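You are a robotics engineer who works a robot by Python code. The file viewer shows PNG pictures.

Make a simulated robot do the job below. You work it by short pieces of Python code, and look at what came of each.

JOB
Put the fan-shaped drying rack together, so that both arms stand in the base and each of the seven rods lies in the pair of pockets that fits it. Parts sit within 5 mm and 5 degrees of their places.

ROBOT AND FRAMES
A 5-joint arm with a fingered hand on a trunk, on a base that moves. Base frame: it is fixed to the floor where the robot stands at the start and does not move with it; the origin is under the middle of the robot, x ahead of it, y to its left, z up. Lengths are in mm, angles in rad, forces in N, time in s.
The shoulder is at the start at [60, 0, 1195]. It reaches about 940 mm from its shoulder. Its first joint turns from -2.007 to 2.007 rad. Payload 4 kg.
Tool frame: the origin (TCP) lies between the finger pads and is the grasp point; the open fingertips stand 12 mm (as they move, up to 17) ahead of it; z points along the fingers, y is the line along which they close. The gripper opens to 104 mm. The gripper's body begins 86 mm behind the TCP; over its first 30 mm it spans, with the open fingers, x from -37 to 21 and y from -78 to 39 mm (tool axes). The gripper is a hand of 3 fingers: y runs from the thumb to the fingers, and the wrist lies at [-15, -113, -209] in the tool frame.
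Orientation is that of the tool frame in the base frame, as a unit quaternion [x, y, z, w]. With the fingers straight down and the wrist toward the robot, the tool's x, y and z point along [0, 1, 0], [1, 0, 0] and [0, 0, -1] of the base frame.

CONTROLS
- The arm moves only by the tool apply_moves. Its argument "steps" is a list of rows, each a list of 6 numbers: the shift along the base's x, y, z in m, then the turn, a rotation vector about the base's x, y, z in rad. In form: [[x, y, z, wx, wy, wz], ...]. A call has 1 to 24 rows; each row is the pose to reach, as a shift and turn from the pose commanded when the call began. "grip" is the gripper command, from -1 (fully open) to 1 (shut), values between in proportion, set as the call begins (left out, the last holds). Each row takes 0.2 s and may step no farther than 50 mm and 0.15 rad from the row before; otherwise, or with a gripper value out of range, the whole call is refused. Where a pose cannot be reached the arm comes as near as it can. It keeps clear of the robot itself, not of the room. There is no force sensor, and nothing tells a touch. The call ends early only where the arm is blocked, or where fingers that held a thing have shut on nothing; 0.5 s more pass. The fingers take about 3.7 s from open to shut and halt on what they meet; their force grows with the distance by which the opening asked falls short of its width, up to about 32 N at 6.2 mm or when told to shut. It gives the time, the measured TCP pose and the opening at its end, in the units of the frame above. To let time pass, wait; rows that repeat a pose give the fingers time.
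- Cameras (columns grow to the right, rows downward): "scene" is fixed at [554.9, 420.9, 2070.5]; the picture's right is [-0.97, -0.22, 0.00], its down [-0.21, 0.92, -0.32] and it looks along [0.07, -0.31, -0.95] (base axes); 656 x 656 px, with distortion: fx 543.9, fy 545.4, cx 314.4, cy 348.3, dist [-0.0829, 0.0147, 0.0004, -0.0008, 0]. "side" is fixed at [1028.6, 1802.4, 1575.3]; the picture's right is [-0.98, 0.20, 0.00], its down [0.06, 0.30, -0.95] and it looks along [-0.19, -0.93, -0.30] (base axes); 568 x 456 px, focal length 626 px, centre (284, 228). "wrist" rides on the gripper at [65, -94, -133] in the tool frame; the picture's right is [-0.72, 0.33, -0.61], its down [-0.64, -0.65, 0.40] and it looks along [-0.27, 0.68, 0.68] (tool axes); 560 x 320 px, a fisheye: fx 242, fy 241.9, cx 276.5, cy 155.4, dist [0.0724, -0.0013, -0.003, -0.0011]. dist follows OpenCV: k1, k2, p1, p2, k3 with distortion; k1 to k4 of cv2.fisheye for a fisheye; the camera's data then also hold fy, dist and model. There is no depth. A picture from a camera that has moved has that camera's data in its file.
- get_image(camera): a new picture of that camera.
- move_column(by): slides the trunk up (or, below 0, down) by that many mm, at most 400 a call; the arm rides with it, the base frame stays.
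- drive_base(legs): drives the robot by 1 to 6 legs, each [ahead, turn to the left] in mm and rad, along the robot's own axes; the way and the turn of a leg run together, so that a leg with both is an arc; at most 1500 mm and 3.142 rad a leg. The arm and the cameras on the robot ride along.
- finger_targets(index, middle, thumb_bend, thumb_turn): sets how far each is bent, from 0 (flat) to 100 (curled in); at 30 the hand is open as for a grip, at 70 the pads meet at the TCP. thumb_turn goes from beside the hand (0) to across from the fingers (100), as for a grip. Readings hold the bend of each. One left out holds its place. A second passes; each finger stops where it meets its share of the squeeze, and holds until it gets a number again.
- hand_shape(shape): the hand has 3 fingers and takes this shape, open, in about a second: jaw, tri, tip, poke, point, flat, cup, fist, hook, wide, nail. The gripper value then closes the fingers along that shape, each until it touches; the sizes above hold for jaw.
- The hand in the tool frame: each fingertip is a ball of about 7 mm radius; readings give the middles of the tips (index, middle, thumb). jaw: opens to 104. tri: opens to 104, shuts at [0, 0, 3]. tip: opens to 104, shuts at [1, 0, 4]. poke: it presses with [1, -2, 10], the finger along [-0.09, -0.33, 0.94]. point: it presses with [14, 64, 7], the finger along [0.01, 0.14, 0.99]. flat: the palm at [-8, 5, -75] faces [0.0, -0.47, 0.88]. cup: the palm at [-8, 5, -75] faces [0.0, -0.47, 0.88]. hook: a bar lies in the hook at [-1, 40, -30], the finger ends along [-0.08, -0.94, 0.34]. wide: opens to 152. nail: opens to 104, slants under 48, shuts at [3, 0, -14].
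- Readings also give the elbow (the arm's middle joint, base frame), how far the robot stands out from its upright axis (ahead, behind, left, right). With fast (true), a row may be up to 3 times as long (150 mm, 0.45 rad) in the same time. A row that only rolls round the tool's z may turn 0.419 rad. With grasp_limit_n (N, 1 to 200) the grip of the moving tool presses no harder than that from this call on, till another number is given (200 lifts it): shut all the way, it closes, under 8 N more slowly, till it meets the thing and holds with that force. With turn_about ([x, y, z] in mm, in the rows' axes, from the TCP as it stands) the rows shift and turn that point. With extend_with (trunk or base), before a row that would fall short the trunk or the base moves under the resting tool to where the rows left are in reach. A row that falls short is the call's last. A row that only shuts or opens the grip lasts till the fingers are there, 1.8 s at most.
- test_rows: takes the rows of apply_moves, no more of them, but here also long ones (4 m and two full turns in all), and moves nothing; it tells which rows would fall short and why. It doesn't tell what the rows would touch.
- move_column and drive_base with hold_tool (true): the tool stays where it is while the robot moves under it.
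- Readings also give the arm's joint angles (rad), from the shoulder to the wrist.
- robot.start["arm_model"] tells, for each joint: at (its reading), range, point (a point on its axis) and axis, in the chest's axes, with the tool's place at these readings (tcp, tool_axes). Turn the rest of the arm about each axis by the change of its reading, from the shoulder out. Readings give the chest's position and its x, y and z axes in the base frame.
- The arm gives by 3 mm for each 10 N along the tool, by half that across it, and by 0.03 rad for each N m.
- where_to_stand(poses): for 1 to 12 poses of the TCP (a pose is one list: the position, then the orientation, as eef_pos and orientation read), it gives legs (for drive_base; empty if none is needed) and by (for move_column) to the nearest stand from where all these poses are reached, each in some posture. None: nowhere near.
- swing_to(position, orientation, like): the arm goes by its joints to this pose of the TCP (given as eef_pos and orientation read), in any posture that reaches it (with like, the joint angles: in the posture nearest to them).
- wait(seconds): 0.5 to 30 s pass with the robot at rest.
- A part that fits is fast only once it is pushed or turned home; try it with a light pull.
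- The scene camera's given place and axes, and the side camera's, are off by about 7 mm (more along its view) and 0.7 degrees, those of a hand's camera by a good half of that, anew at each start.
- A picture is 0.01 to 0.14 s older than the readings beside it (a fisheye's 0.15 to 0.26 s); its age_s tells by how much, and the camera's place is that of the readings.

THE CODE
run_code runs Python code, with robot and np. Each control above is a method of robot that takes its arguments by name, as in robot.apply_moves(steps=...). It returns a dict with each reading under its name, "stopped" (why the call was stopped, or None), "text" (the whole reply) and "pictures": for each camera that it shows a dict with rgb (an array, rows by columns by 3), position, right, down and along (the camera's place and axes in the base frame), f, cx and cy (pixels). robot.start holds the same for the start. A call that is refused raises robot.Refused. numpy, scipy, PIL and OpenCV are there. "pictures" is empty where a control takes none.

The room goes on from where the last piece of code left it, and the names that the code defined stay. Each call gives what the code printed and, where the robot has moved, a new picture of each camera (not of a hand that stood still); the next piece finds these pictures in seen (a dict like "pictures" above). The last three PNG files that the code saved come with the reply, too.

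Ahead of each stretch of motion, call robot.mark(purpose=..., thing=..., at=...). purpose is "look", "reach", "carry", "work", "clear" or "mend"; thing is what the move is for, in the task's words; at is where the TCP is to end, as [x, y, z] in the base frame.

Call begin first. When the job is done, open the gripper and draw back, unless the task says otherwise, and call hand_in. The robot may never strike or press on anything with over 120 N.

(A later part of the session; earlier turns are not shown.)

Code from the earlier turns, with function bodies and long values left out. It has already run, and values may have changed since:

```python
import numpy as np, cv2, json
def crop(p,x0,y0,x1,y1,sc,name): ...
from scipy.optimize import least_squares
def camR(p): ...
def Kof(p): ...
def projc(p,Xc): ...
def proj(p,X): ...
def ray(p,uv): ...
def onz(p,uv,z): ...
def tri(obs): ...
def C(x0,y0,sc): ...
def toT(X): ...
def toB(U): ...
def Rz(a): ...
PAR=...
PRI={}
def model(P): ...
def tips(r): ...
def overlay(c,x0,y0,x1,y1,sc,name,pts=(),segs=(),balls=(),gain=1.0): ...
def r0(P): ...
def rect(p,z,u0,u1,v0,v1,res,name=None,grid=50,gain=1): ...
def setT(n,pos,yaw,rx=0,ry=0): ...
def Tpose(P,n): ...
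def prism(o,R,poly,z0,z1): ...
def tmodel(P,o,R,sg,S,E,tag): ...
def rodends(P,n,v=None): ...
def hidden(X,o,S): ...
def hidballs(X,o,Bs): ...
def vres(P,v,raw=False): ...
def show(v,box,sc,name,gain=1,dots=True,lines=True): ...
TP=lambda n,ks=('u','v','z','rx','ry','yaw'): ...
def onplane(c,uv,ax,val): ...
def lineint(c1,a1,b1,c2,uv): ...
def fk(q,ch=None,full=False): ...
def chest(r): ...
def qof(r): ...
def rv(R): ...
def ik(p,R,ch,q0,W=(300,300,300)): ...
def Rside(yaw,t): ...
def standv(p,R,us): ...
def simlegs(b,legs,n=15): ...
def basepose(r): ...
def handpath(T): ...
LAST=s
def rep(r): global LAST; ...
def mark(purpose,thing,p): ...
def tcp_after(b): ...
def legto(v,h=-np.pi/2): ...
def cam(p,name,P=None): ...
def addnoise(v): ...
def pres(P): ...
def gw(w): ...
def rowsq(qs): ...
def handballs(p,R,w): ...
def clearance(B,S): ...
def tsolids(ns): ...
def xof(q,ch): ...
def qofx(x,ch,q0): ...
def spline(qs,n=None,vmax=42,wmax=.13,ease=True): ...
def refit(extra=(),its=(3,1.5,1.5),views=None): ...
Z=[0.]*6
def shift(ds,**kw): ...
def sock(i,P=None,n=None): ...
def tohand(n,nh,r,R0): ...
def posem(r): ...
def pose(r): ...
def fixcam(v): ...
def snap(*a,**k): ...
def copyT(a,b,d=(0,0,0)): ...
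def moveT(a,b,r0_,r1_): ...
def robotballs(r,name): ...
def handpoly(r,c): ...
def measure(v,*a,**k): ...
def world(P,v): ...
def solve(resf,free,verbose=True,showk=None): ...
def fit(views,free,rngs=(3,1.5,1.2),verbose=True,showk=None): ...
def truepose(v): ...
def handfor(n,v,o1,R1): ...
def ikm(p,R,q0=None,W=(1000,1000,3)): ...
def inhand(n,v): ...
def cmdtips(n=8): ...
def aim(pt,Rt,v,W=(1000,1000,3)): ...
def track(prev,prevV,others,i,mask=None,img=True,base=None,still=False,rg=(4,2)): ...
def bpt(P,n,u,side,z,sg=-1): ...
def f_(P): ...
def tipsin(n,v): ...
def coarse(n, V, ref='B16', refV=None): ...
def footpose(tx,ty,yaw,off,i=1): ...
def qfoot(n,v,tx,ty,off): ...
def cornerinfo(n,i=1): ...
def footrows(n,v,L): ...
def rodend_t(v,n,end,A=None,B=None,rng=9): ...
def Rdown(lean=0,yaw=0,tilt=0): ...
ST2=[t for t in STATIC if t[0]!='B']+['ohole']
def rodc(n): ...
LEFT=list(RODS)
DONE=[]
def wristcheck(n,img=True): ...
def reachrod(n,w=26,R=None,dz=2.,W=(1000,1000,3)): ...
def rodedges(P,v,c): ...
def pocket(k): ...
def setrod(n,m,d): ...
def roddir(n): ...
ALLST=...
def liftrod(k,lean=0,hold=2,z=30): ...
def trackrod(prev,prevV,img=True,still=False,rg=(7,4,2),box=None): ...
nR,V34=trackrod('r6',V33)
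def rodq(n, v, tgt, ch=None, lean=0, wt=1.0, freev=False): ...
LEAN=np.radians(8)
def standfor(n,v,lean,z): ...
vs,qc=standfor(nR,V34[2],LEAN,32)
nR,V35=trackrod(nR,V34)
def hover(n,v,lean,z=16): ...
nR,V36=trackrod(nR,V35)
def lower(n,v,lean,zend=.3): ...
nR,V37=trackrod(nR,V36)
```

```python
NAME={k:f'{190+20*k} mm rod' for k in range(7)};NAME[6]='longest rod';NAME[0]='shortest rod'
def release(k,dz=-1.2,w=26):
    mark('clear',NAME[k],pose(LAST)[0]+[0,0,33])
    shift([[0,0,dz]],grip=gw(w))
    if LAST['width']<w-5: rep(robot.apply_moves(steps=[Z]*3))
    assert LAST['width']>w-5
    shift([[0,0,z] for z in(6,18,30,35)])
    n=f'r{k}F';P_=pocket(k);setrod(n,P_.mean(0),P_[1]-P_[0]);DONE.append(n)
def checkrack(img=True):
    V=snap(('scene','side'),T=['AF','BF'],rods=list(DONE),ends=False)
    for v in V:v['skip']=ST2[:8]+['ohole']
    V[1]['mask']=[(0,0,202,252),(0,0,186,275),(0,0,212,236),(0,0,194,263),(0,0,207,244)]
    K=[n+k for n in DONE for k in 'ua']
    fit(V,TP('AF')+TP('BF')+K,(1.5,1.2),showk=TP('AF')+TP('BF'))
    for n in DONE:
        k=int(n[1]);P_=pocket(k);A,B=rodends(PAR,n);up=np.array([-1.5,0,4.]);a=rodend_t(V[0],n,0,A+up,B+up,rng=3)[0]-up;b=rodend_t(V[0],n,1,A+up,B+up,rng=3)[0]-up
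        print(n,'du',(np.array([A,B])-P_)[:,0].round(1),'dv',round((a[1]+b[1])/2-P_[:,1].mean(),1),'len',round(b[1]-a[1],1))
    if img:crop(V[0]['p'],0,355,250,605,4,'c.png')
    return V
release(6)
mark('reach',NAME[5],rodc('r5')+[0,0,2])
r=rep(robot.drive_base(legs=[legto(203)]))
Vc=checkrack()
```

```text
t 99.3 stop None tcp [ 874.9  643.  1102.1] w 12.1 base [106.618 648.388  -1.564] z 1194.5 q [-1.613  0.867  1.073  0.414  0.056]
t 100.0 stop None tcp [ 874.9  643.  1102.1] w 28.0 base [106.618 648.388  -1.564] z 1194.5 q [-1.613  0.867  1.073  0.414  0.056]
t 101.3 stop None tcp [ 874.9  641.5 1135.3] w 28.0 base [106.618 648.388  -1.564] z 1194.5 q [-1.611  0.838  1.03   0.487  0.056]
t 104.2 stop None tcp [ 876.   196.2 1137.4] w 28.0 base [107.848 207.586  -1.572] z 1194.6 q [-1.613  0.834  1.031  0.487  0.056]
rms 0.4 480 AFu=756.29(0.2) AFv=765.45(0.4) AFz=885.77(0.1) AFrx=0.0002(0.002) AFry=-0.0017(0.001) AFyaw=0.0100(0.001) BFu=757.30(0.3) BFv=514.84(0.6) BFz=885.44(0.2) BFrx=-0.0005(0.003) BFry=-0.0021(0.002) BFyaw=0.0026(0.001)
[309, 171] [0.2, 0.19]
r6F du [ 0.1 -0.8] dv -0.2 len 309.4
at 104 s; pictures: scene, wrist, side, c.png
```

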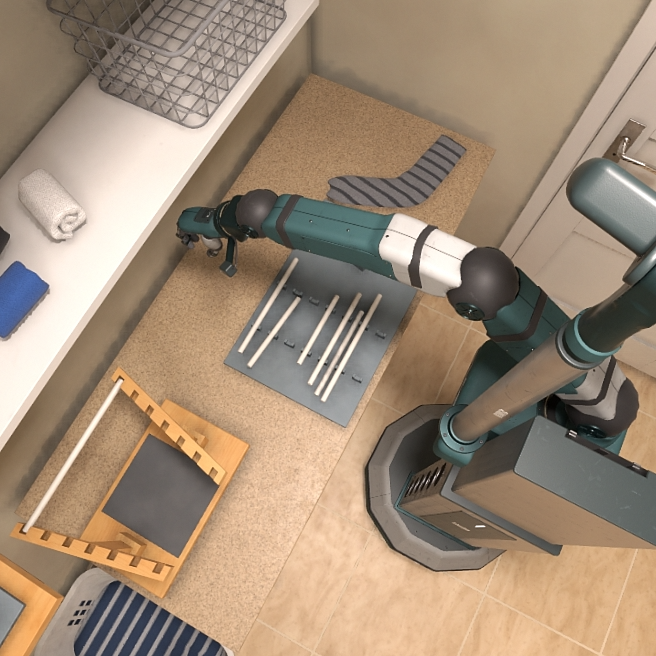

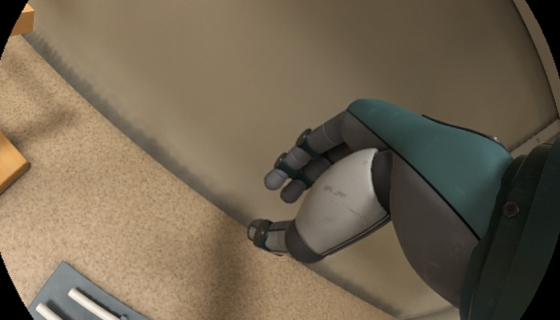

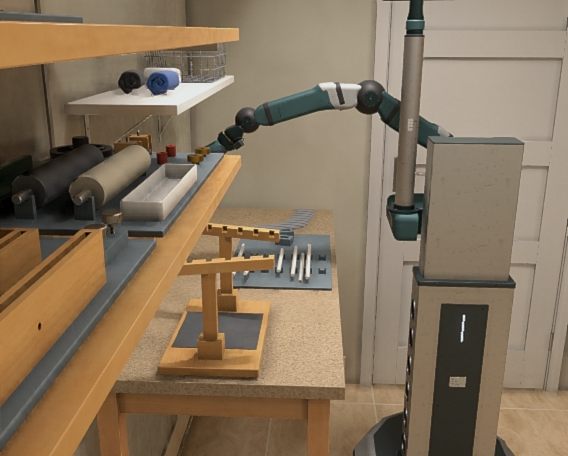

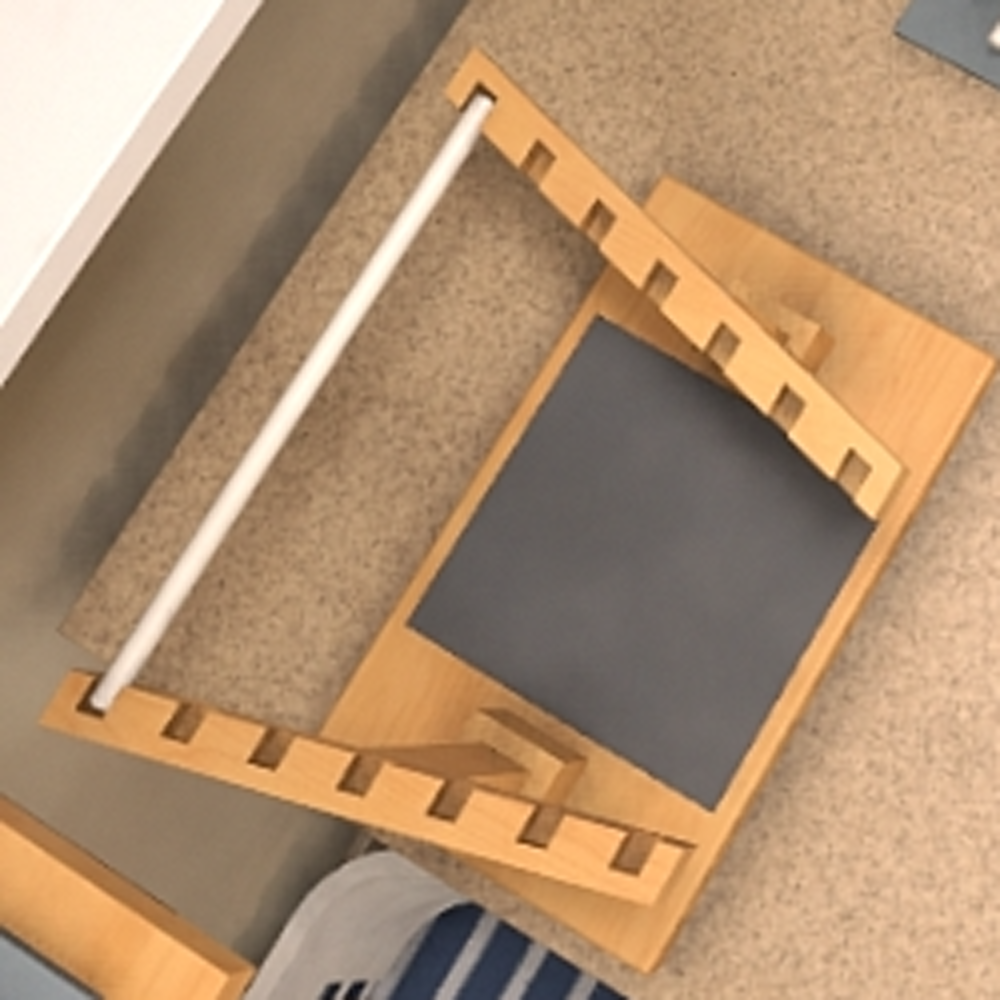

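```python
LEAN=np.radians(11)
def reachrod(n,w=26,R=None,dz=2.,W=(1000,1000,3),hold=1):
    R=Rdown() if R is None else R;g=rodc(n)-R@[-1,.5,dz];qg,e=ikm(g,R,W=W);p=pose(LAST)[0];print('target',g,qg,e)
    q1,_=ikm(g+[0,0,22],R,qg,W=W);q0,_=ikm(g+(p-g)*[.2,.2,0]+[0,0,max(55,(p-g)[2]*.35)],R,qg,W=W)
    Q=list(spline([q0,q1],vmax=44))+[ikm(g+[0,0,z],R,qg,W=W)[0] for z in[11,4,0]+[0]*hold]
    r=rep(robot.apply_moves(steps=rowsq(Q),grip=gw(w)));p,R=pose(r);return R.T@(rodc(n)-p)
def closerod(n):
    r=rep(robot.apply_moves(steps=[Z],grip=1,grasp_limit_n=8))
    if r['width']>14: r=rep(robot.apply_moves(steps=[Z]*2))
    print(r['bend'],r['fingertips']);assert 5<r['width']<14
    LEFT.remove(n);V,off=wristcheck(n,img=False);return V
off=reachrod('r5',R=Rdown(LEAN));print(off)
assert abs(off-[-1,.5,2]).max()<2.5
Vg=closerod('r5')
mark('carry',NAME[5],pocket(5).mean(0)+[0,0,2])
r=liftrod(5,LEAN,z=38,hold=1);print(r['bend'],r['fingertips'])
nR,Va=trackrod('r5',Vg)
```

```text
target [550.922 158.651 890.133] [-1.563  0.709  2.418 -0.823 -0.001] [ 0.     0.     0.    -0.     0.    -0.009]
t 107.4 stop None tcp [550.3 159.6 889.2] w 28.0 base [107.659 208.675  -1.572] z 1194.3 q [-1.562  0.712  2.419 -0.829 -0.005]
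[-1.886  1.298  1.245]
t 109.3 stop None tcp [550.3 160.3 889.2] w 6.3 base [107.756 208.701  -1.572] z 1194.3 q [-1.564  0.712  2.419 -0.829 -0.005]
[71.0, 71.0, 66.0, 100.0] [[4.8, 5.2, 2.4], [-10.4, 3.6, 2.8], [0.8, -5.3, 0.9]]
rms 0.62 367 n41_0=-0.36(0.07) n41_1=1.30(0.2) n41_2=-1.01(0.1) n41_3=0.0008(0.0005) n41_4=-0.0011(0.0007) n41_5=-0.0015(0.0006)
[361] [0.36]
rod in tool [-3.992  1.838  0.282] [ 1.    -0.003 -0.003]
[-1.571  0.668  1.333  0.304 -0.   ] [ 0.  0.  0. -0.  0. -0.]
t 112.5 stop None tcp [ 836.1  163.7 1140.3] w 0.2 base [107.853 208.726  -1.572] z 1194.3 q [-1.571  0.667  1.333  0.305  0.005]
[71.0, 71.0, 71.0, 100.0] [[5.9, 3.4, 3.2], [-10.8, 1.4, 3.4], [-0.5, -5.0, 2.2]]
rms 0.62 221 r5_6u=834.50(1) r5_6v=160.18(3) r5_6z=1136.53(2) r5_6a=-0.0086(0.01) r5_6b=0.0414(0.01) n42_0=-2.38(0.5) n42_1=0.38(0.5) n42_2=-1.31(0.5) n42_3=0.0000(0.002) n42_4=0.0095(0.002) n42_5=0.0009(0.0008)
[19, 0, 191] [0.61, 0.26]
in tool [-3.886  0.34   2.559] [ 0.999 -0.005 -0.039] ends-pockets [[-1.1, -479.8, 28.3], [-2.5, -481.2, 40.0]]
at 113 s; pictures: scene, wrist, side, a.png, b.png
```

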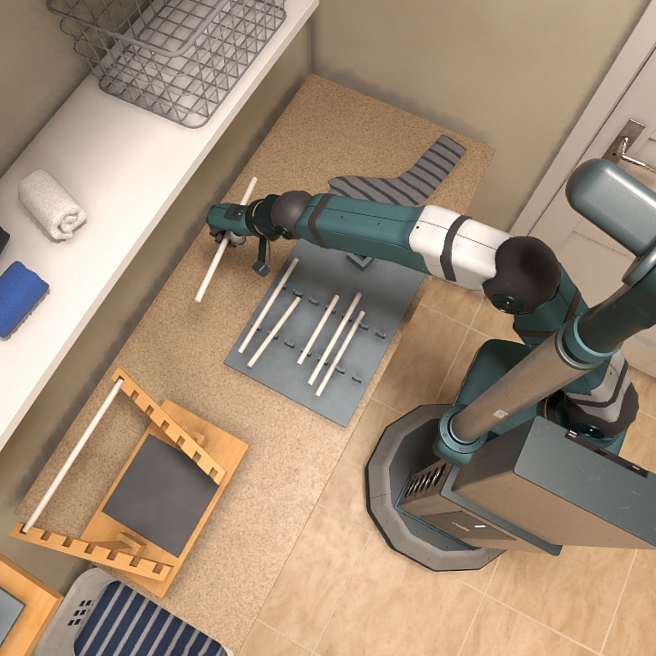

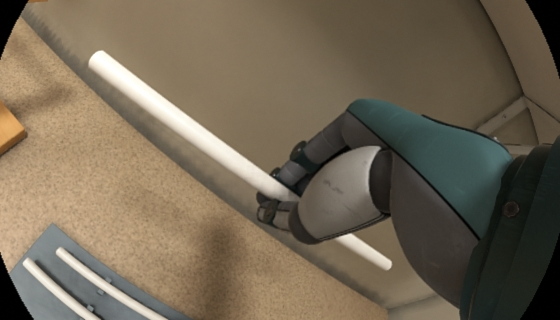

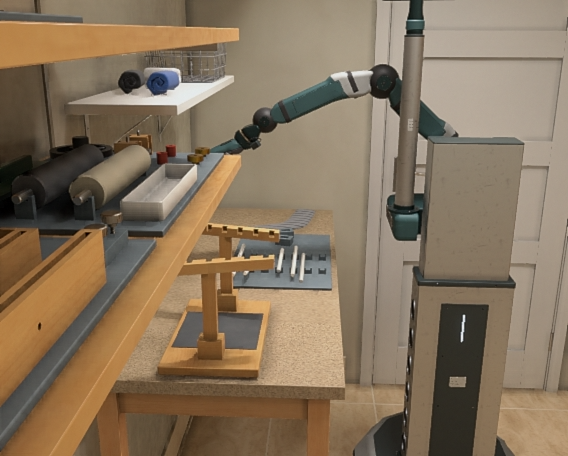

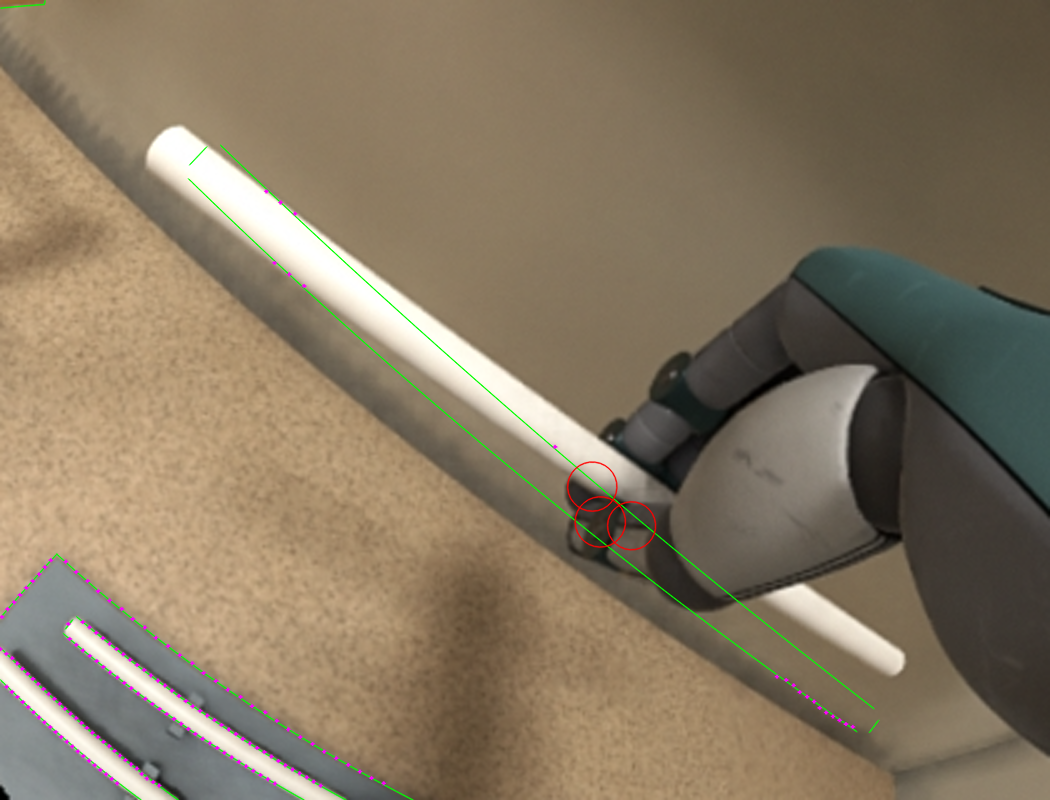

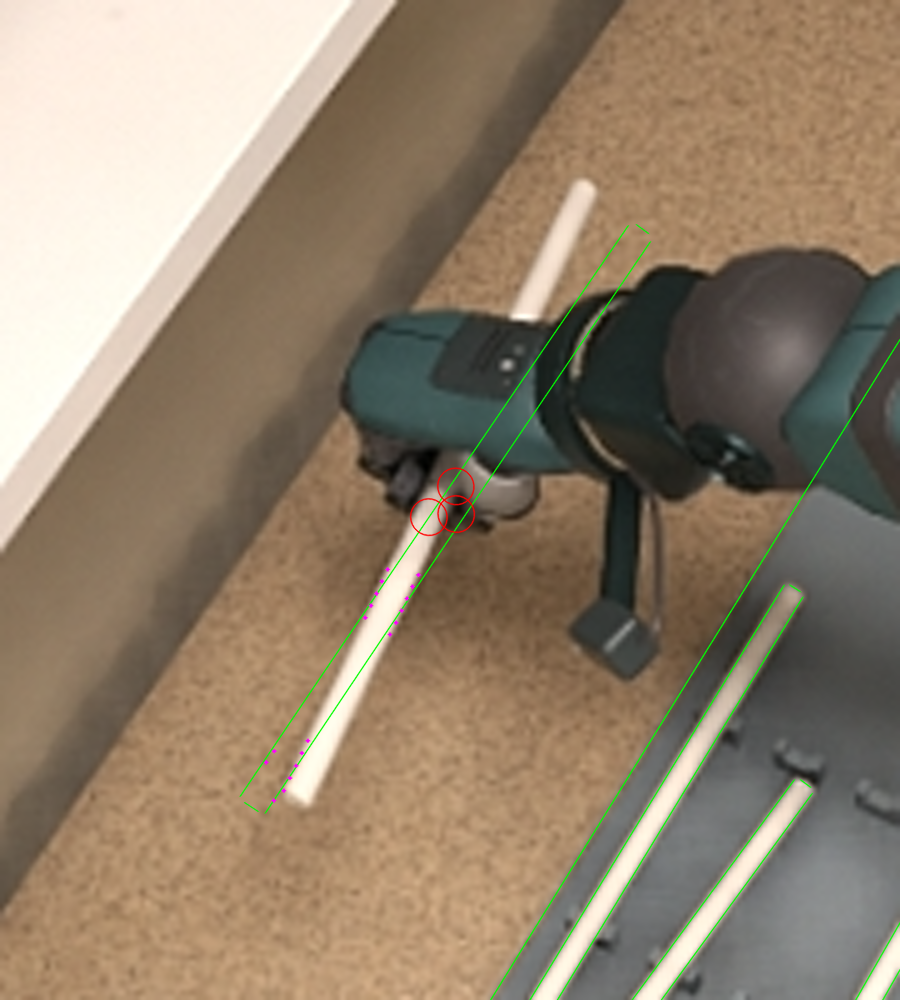

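```python
def endsinit(n,V,obs):
    K=[n+k for k in 'uvzab']
    for k in K:PRI[k]=(PAR[k],30 if k[-1] in 'uvz' else .5)
    def f(P):
        E=rodends(P,n);return np.concatenate([(proj(cam(V[i]['p'],V[i]['n'],P),E[e])[0]-uv)/8 for i,e,uv in obs]*6)
    solve(f,K)
for i in range(6):PAR[f'n42_{i}']=0.
q=proj(cam(Va[0]['p'],'scene'),rodc(nR))[0].astype(int);cS=C(max(0,q[0]-90),min(q[1]-100,456),5);cW=C(30,0,2.5)
endsinit(nR,Va,[(0,0,cS(586,186)),(0,1,cS(298,800)),(2,0,cW(895,662)),(2,1,cW(168,146))])
fit(Va,[nR+k for k in 'uvzab']+[f'n42_{i}' for i in range(6)],(3,2,1.5,1.2));p,R=truepose(Va[2]);print('in tool',R.T@(rodc(nR)-p),R.T@roddir(nR))
show(Va[2],(30,0,450,320),2.5,'a.png');crop(Va[2]['p'],220,130,360,260,7,'b.png');crop(Vg[2]['p'],30,0,450,320,2.5,'c.png')
print(standfor(nR,Va[2],LEAN,36))
```

```text
rms 0.11 53 r5_6u=836.86(3) r5_6v=156.80(3) r5_6z=1153.75(3) r5_6a=-0.1624(0.03) r5_6b=0.0497(0.03)
rms 0.5 310 r5_6u=839.85(0.7) r5_6v=148.05(2) r5_6z=1146.38(1) r5_6a=-0.1633(0.003) r5_6b=0.0498(0.003) n42_0=-3.68(0.4) n42_1=0.2766(0.5) n42_2=-2.18(0.5) n42_3=0.0014(0.002) n42_4=0.0037(0.002) n42_5=0.0011(0.0007)
[57, 0, 242] [0.21, 0.2]
in tool [-15.837   8.89   -6.793] [ 0.986 -0.153 -0.074]
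(np.float64(852.6961200774349), array([-1.368,  0.712,  1.28 ,  0.312, -0.061]))
at 113 s; pictures: a.png, b.png, c.png
```

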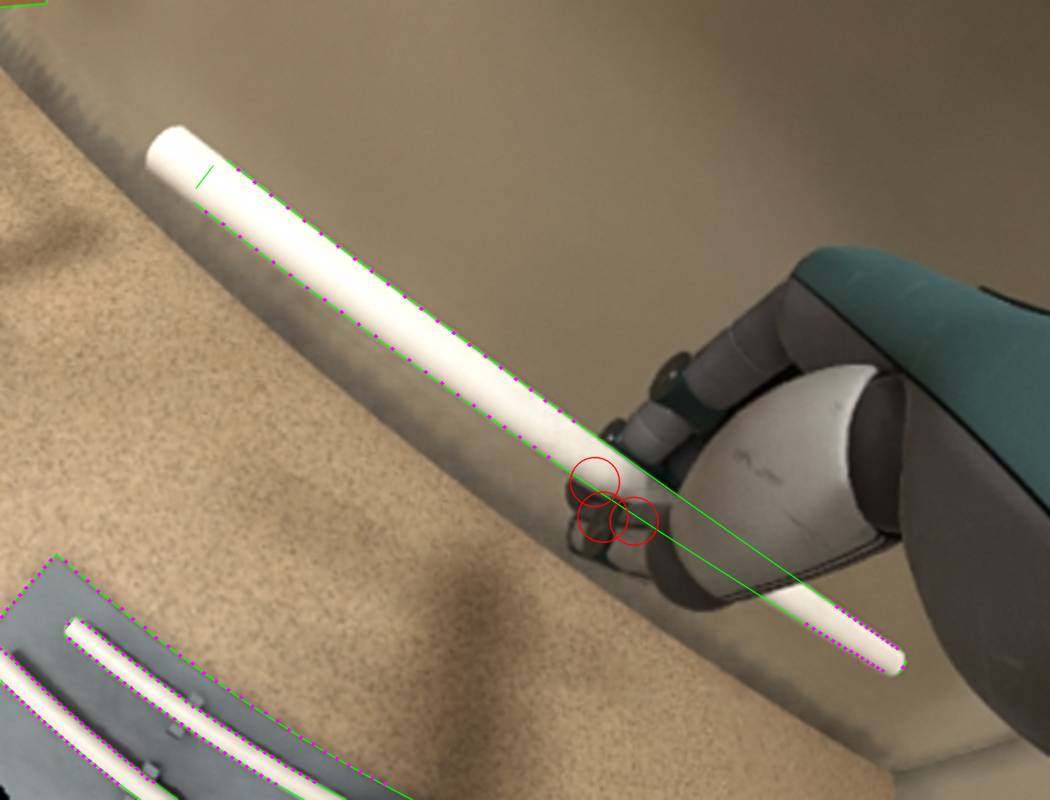

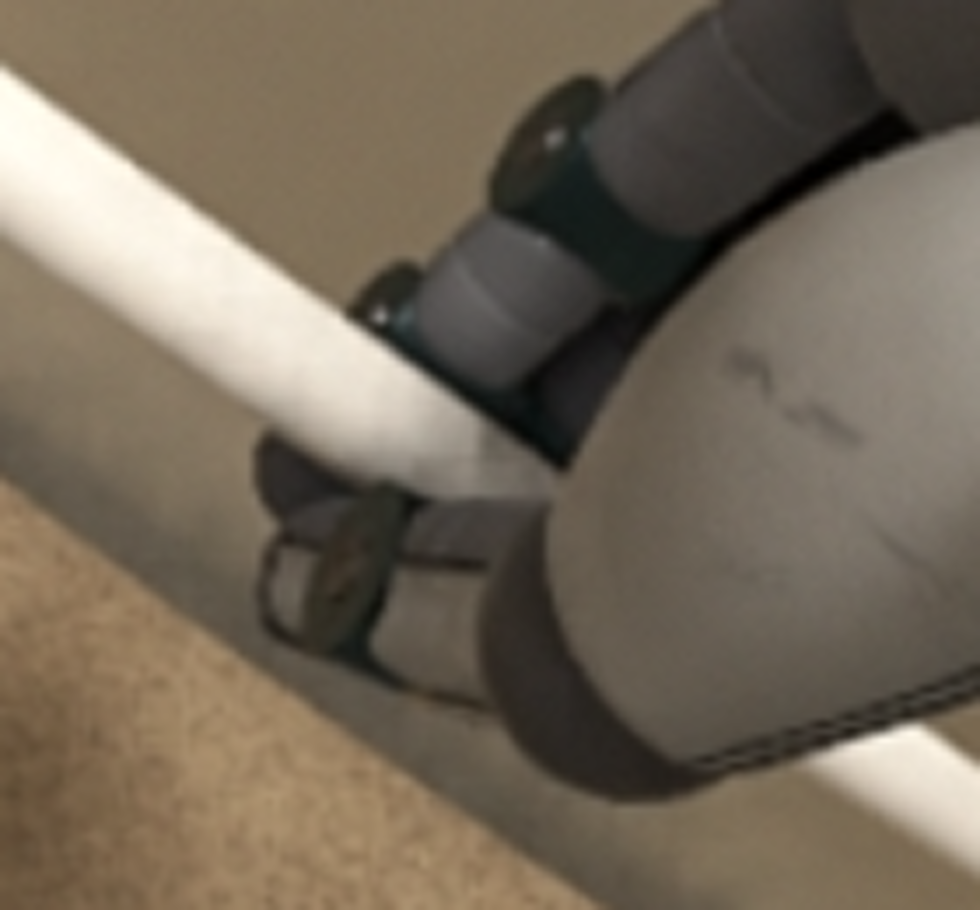

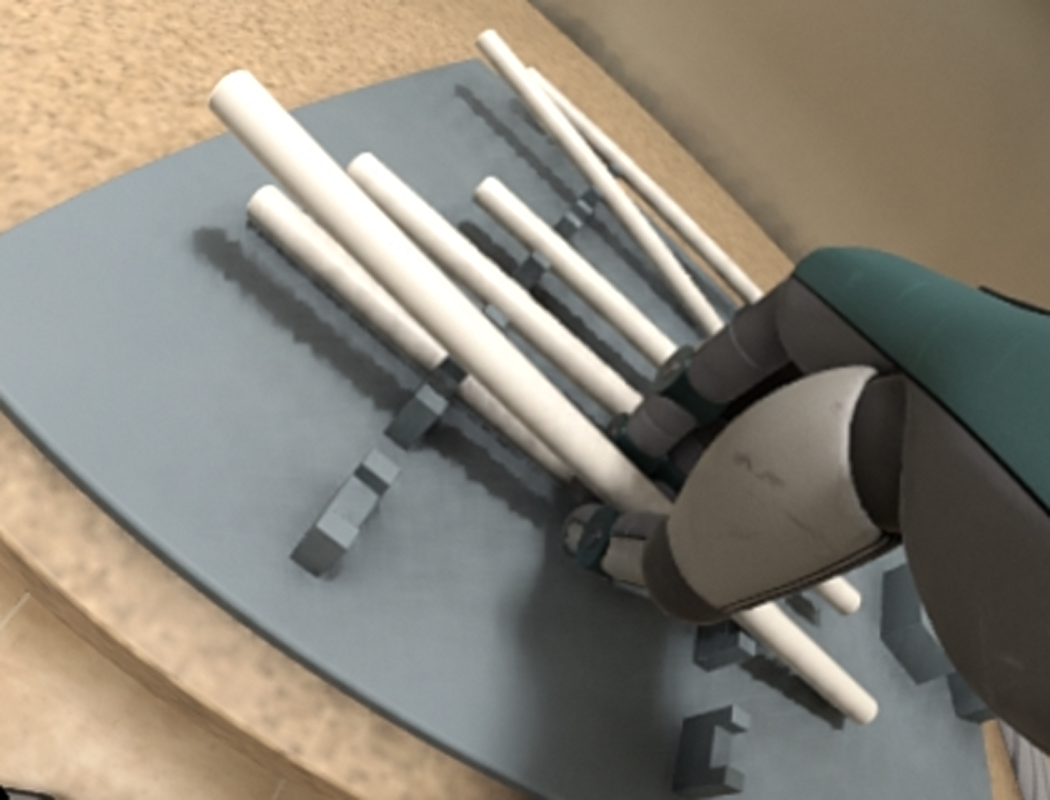

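```python
def rodin(n,v,obs=None,rngs=(6,4,2,1.2),verbose=True):
    # pose of the held rod from the wrist picture alone
    w=dict(v,rods=[n],ends=True,skip=ALLST);K=[n+k for k in 'uvzab']
    for k in K:PRI[k]=(PAR[k],10 if k[-1] in 'uvz' else .2)
    fit([w],K,rngs,verbose=verbose);p,R=truepose(v);print('in tool',R.T@(rodc(n)-p),R.T@roddir(n));return w
for i in range(6):PAR[f'n42_{i}']=0.
setrod(nR,[836.86,158.8,1153.75],[-.1624,1,.05])
w=rodin(nR,Va[2]);show(w,(30,0,450,320),2.5,'a.png')
print(standfor(nR,Va[2],LEAN,36));show(Va[0],(160,150,300,320),6,'b.png',dots=False)
```

```text
rms 0.45 83 r5_6u=839.26(0.3) r5_6v=163.22(0.7) r5_6z=1150.95(0.4) r5_6a=-0.1270(0.005) r5_6b=0.0150(0.005)
[78] [0.26]
in tool [-0.402  5.119 -9.852] [ 0.991 -0.125 -0.035]
(np.float64(785.3499018483215), array([-1.435,  0.686,  1.339,  0.279, -0.014]))
at 113 s; pictures: a.png, b.png
```

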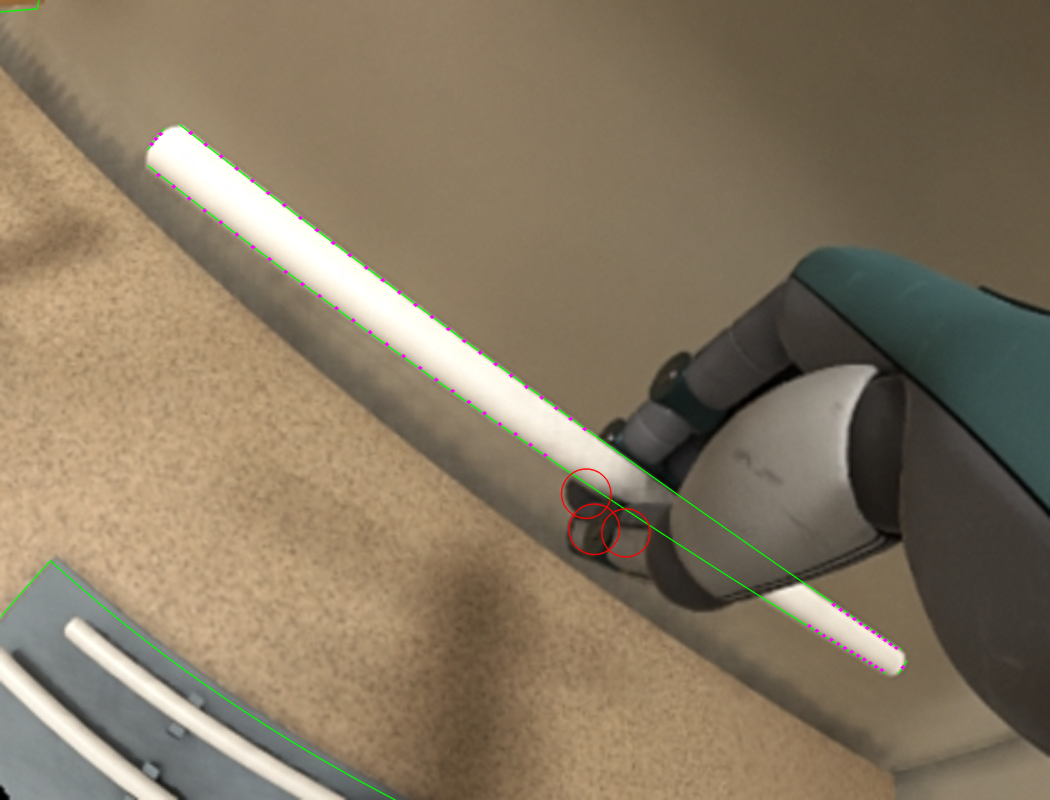

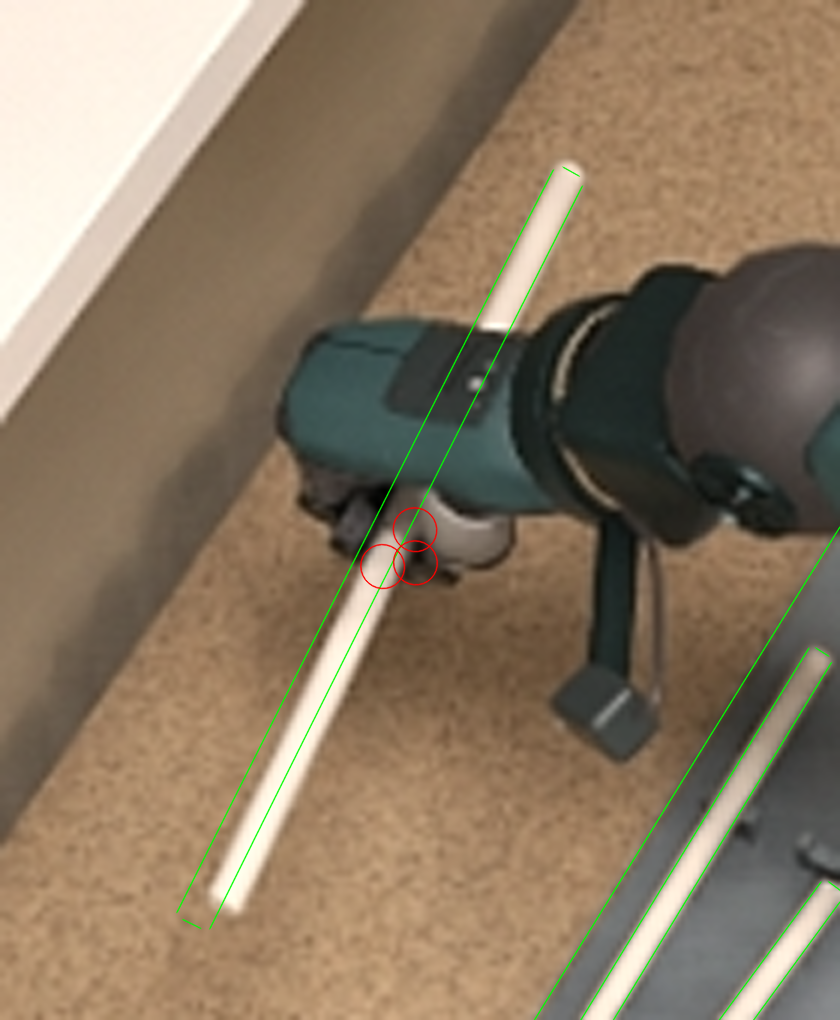

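```python
r=rep(robot.wait(seconds=0.6));print(r['bend'],r['fingertips'])
setrod(nR,[837.5,160,1152.5],[-.15,1,.04])
nR,Vb=trackrod(nR,Va,still=True,rg=(9,7,4,2));print(standfor(nR,Vb[2],LEAN,36))
print(np.abs(Va[0]['p']['rgb'][150:320,160:300].astype(int)-Vb[0]['p']['rgb'][150:320,160:300]).max())
```

```text
t 113.1 stop None tcp [ 835.3  163.6 1139.7] w 0.2 base [107.756 208.701  -1.572] z 1194.3 q [-1.571  0.665  1.339  0.3    0.005]
[71.0, 71.0, 71.0, 100.0] [[5.9, 3.4, 3.2], [-10.8, 1.4, 3.4], [-0.5, -5.0, 2.2]]
rms 0.52 304 r5_7u=835.68(0.2) r5_7v=159.59(0.6) r5_7z=1151.13(0.6) r5_7a=-0.1581(0.002) r5_7b=0.0418(0.003) n43_0=-0.85(0.3) n43_1=0.60(0.4) n43_2=-1.24(0.5) n43_3=0.0017(0.001) n43_4=-0.0051(0.001) n43_5=0.0017(0.0008)
[59, 0, 234] [0.19, 0.31]
in tool [ -4.536   3.687 -12.202] [ 0.987 -0.148 -0.066] ends-pockets [[21.4, -478.7, 43.0], [-22.7, -483.5, 54.6]]
(np.float64(830.8746054624563), array([-1.381,  0.717,  1.287,  0.3  , -0.05 ]))
115
at 113 s; pictures: scene, wrist, side, a.png, b.png
```

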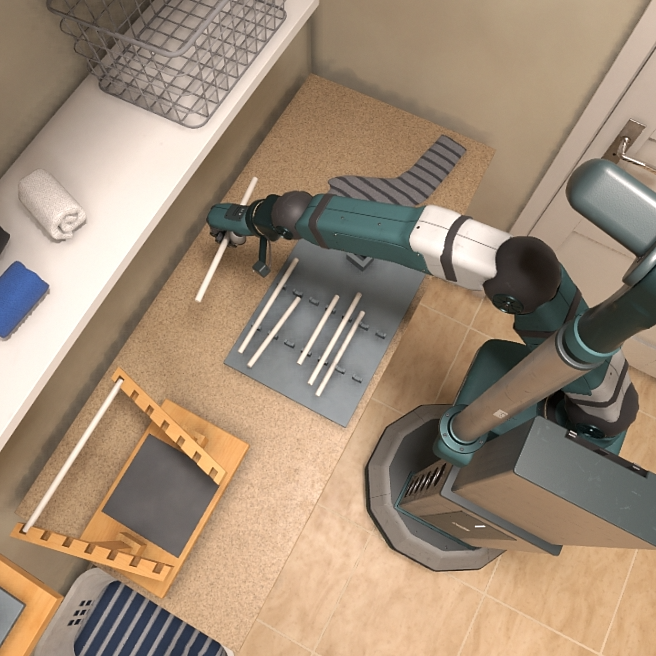

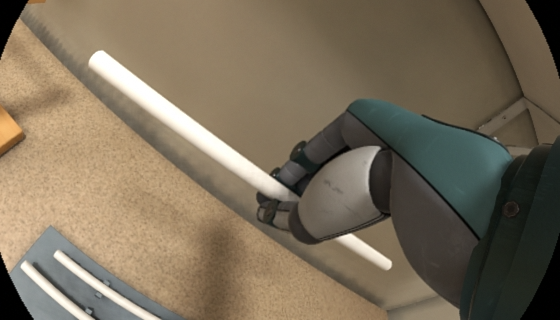

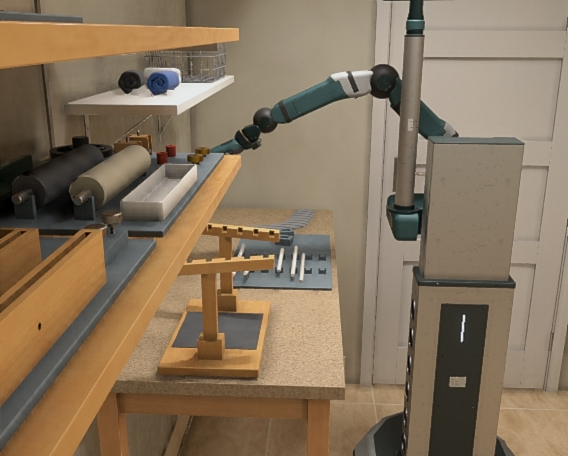

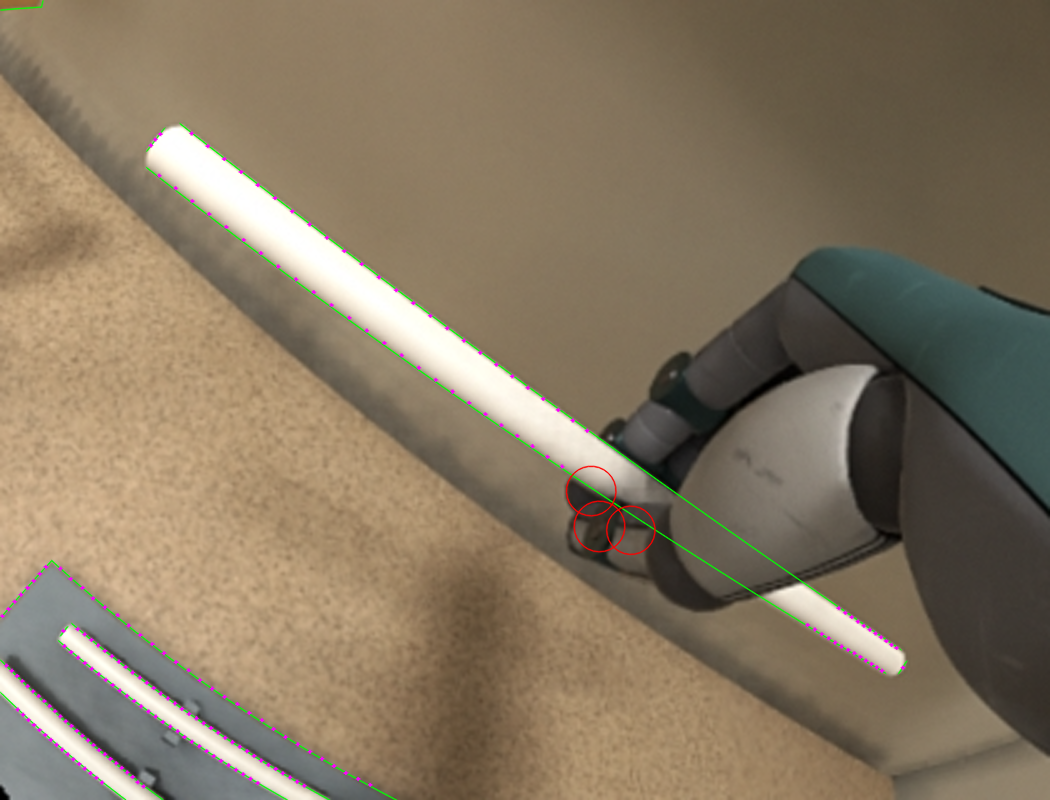

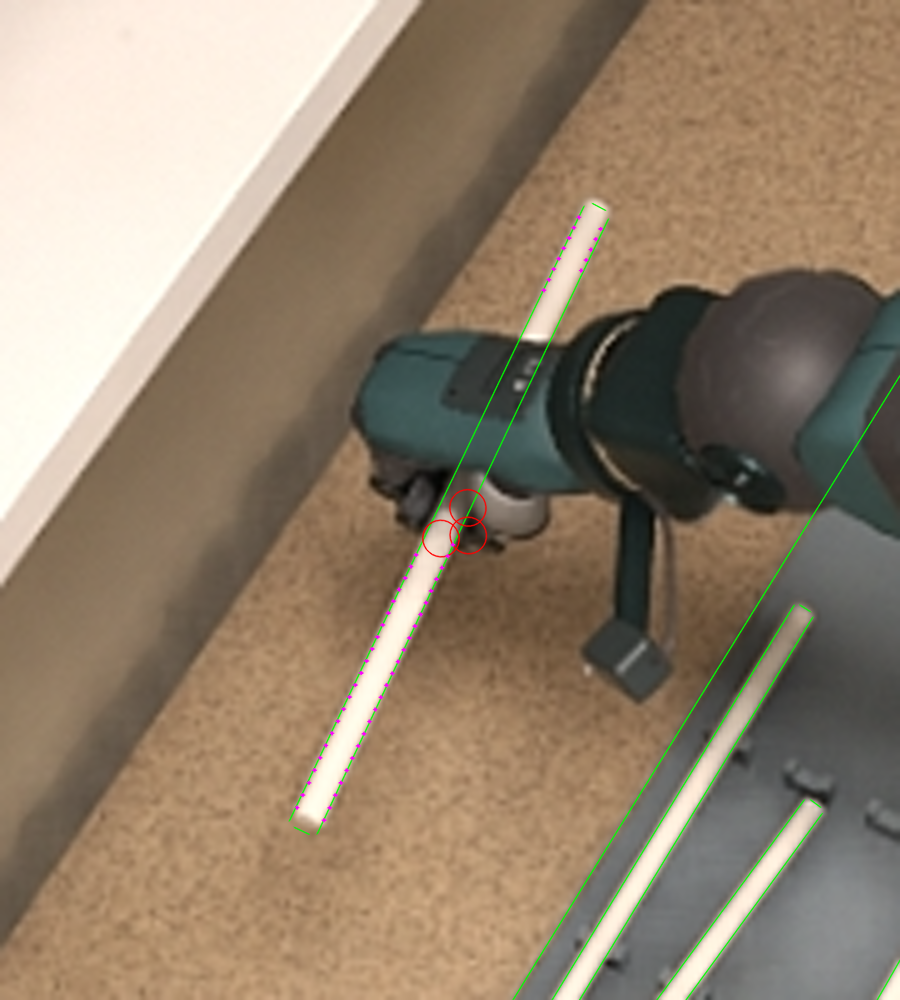

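```python
vs,qc=standfor(nR,Vb[2],LEAN,48);print(vs,qc)
r=rep(robot.apply_moves(steps=rowsq(spline([qc],vmax=24))))
assert r['stopped'] is None
r=rep(robot.drive_base(legs=[legto(vs)]))
r=rep(robot.wait(seconds=0.5))
nR,Vd=trackrod(nR,Vb,rg=(9,7,4,2))
```

```text
830.8750508381173 [-1.381  0.704  1.273  0.326 -0.05 ]
t 115.1 stop None tcp [ 837.6   21.4 1137.8] w 0.2 base [107.711 208.482  -1.572] z 1194.3 q [-1.381  0.71   1.265  0.33  -0.047]
t 118.4 stop None tcp [ 839.6  632.9 1138.4] w 0.2 base [112.391 830.073  -1.583] z 1195.6 q [-1.379  0.71   1.267  0.328 -0.049]
t 119.0 stop None tcp [ 839.   632.8 1137.8] w 0.2 base [111.498 828.384  -1.583] z 1194.9 q [-1.381  0.71   1.267  0.328 -0.047]
rms 0.5 563 r5_8u=839.10(0.2) r5_8v=626.14(0.3) r5_8z=1150.90(0.2) r5_8a=0.0012(0.002) r5_8b=0.0077(0.002) n44_0=0.49(0.06) n44_1=-1.06(0.05) n44_2=-0.2758(0.06) n44_3=-0.0008(0.0004) n44_4=-0.0002(0.0004) n44_5=0.0005(0.0004)
[42, 0, 510] [0.22, 0.29]
in tool [ -6.039   3.062 -12.827] [ 0.985 -0.157 -0.074] ends-pockets [[2.0, -14.0, 47.6], [3.5, -15.1, 49.5]]
at 119 s; pictures: scene, wrist, side, a.png, b.png
```

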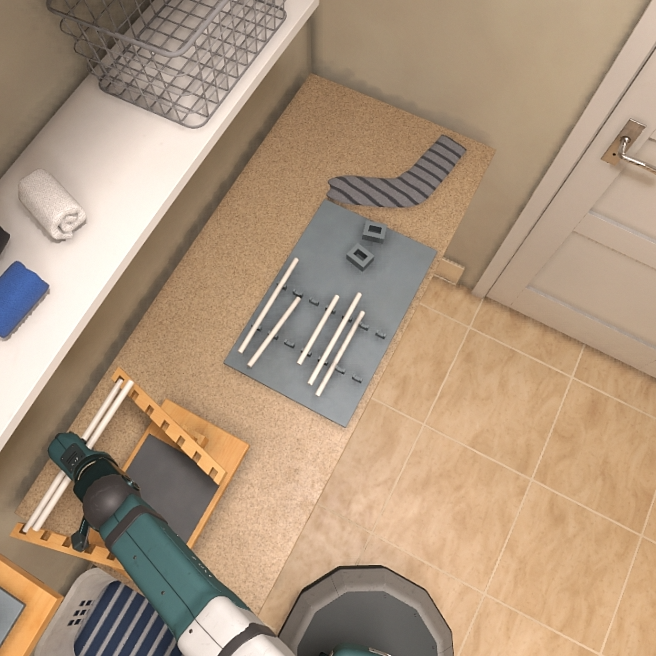

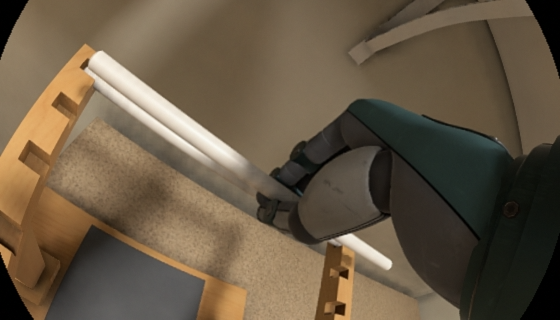

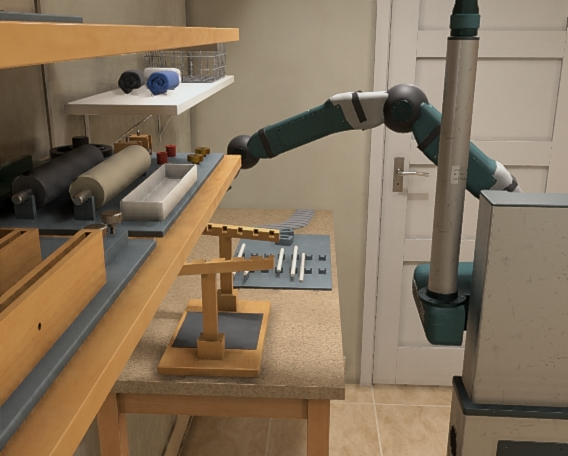

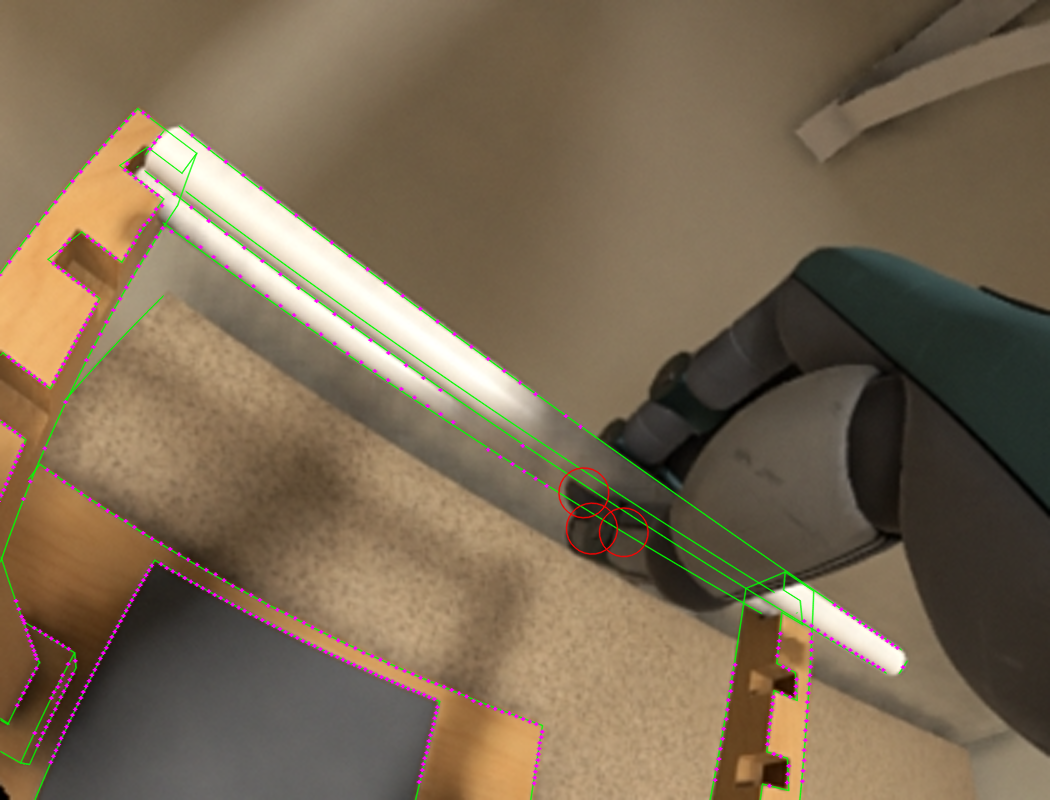

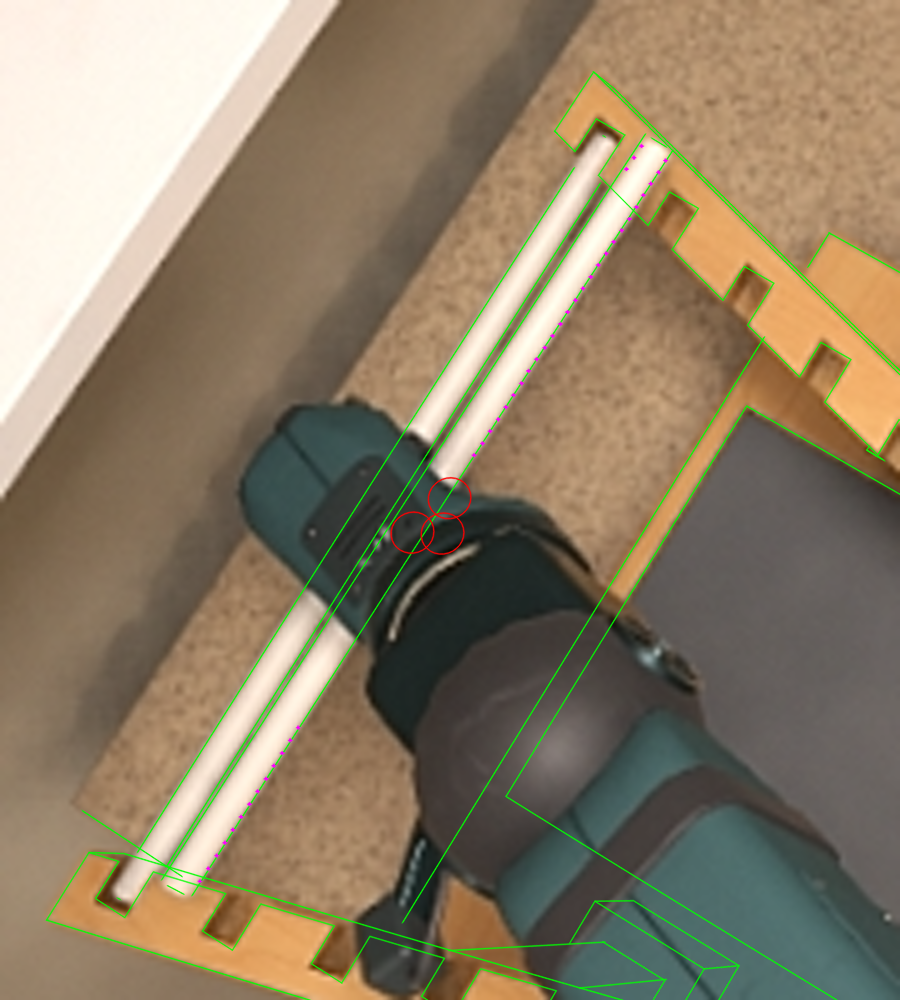

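```python
def hover(n,v,lean,z=16):
    k=int(n[1]);q,e=rodq(n,v,pocket(k)+[0,0,z],lean=lean);print(q,e);z+=abs(e[4])
    z0=(np.array(rodends(PAR,n))-pocket(k))[:,2].mean()
    qs=[rodq(n,v,pocket(k)+[0,0,zz],lean=lean)[0] for zz in(z+(z0-z)*.3,z)]
    rows=rowsq(spline(qs,n=5));return rep(robot.apply_moves(steps=rows+rows[-1:]*2))
r=hover(nR,Vd[2],LEAN)
nR,Ve=trackrod(nR,Vd)
```

```text
[-1.399  0.729  1.332  0.242 -0.028] [-0.001 -0.006 -0.    -0.03   2.901 -0.001]
t 121.2 stop None tcp [ 835.5  647.2 1108.6] w 0.2 base [111.472 828.481  -1.583] z 1194.9 q [-1.398  0.723  1.332  0.25  -0.026]
rms 0.45 616 r5_9u=836.05(0.1) r5_9v=640.84(0.2) r5_9z=1120.80(0.2) r5_9a=-0.0019(0.002) r5_9b=0.0243(0.002) n45_0=0.99(0.04) n45_1=-0.55(0.03) n45_2=-1.00(0.04) n45_3=-0.0006(0.0002) n45_4=-0.0010(0.0004) n45_5=0.0015(0.0003)
[81, 0, 524] [0.21, 0.25]
in tool [ -6.08    3.015 -12.721] [ 0.985 -0.156 -0.075] ends-pockets [[-0.6, 0.7, 15.1], [0.0, -0.4, 21.8]]
at 121 s; pictures: scene, wrist, side, a.png, b.png
```

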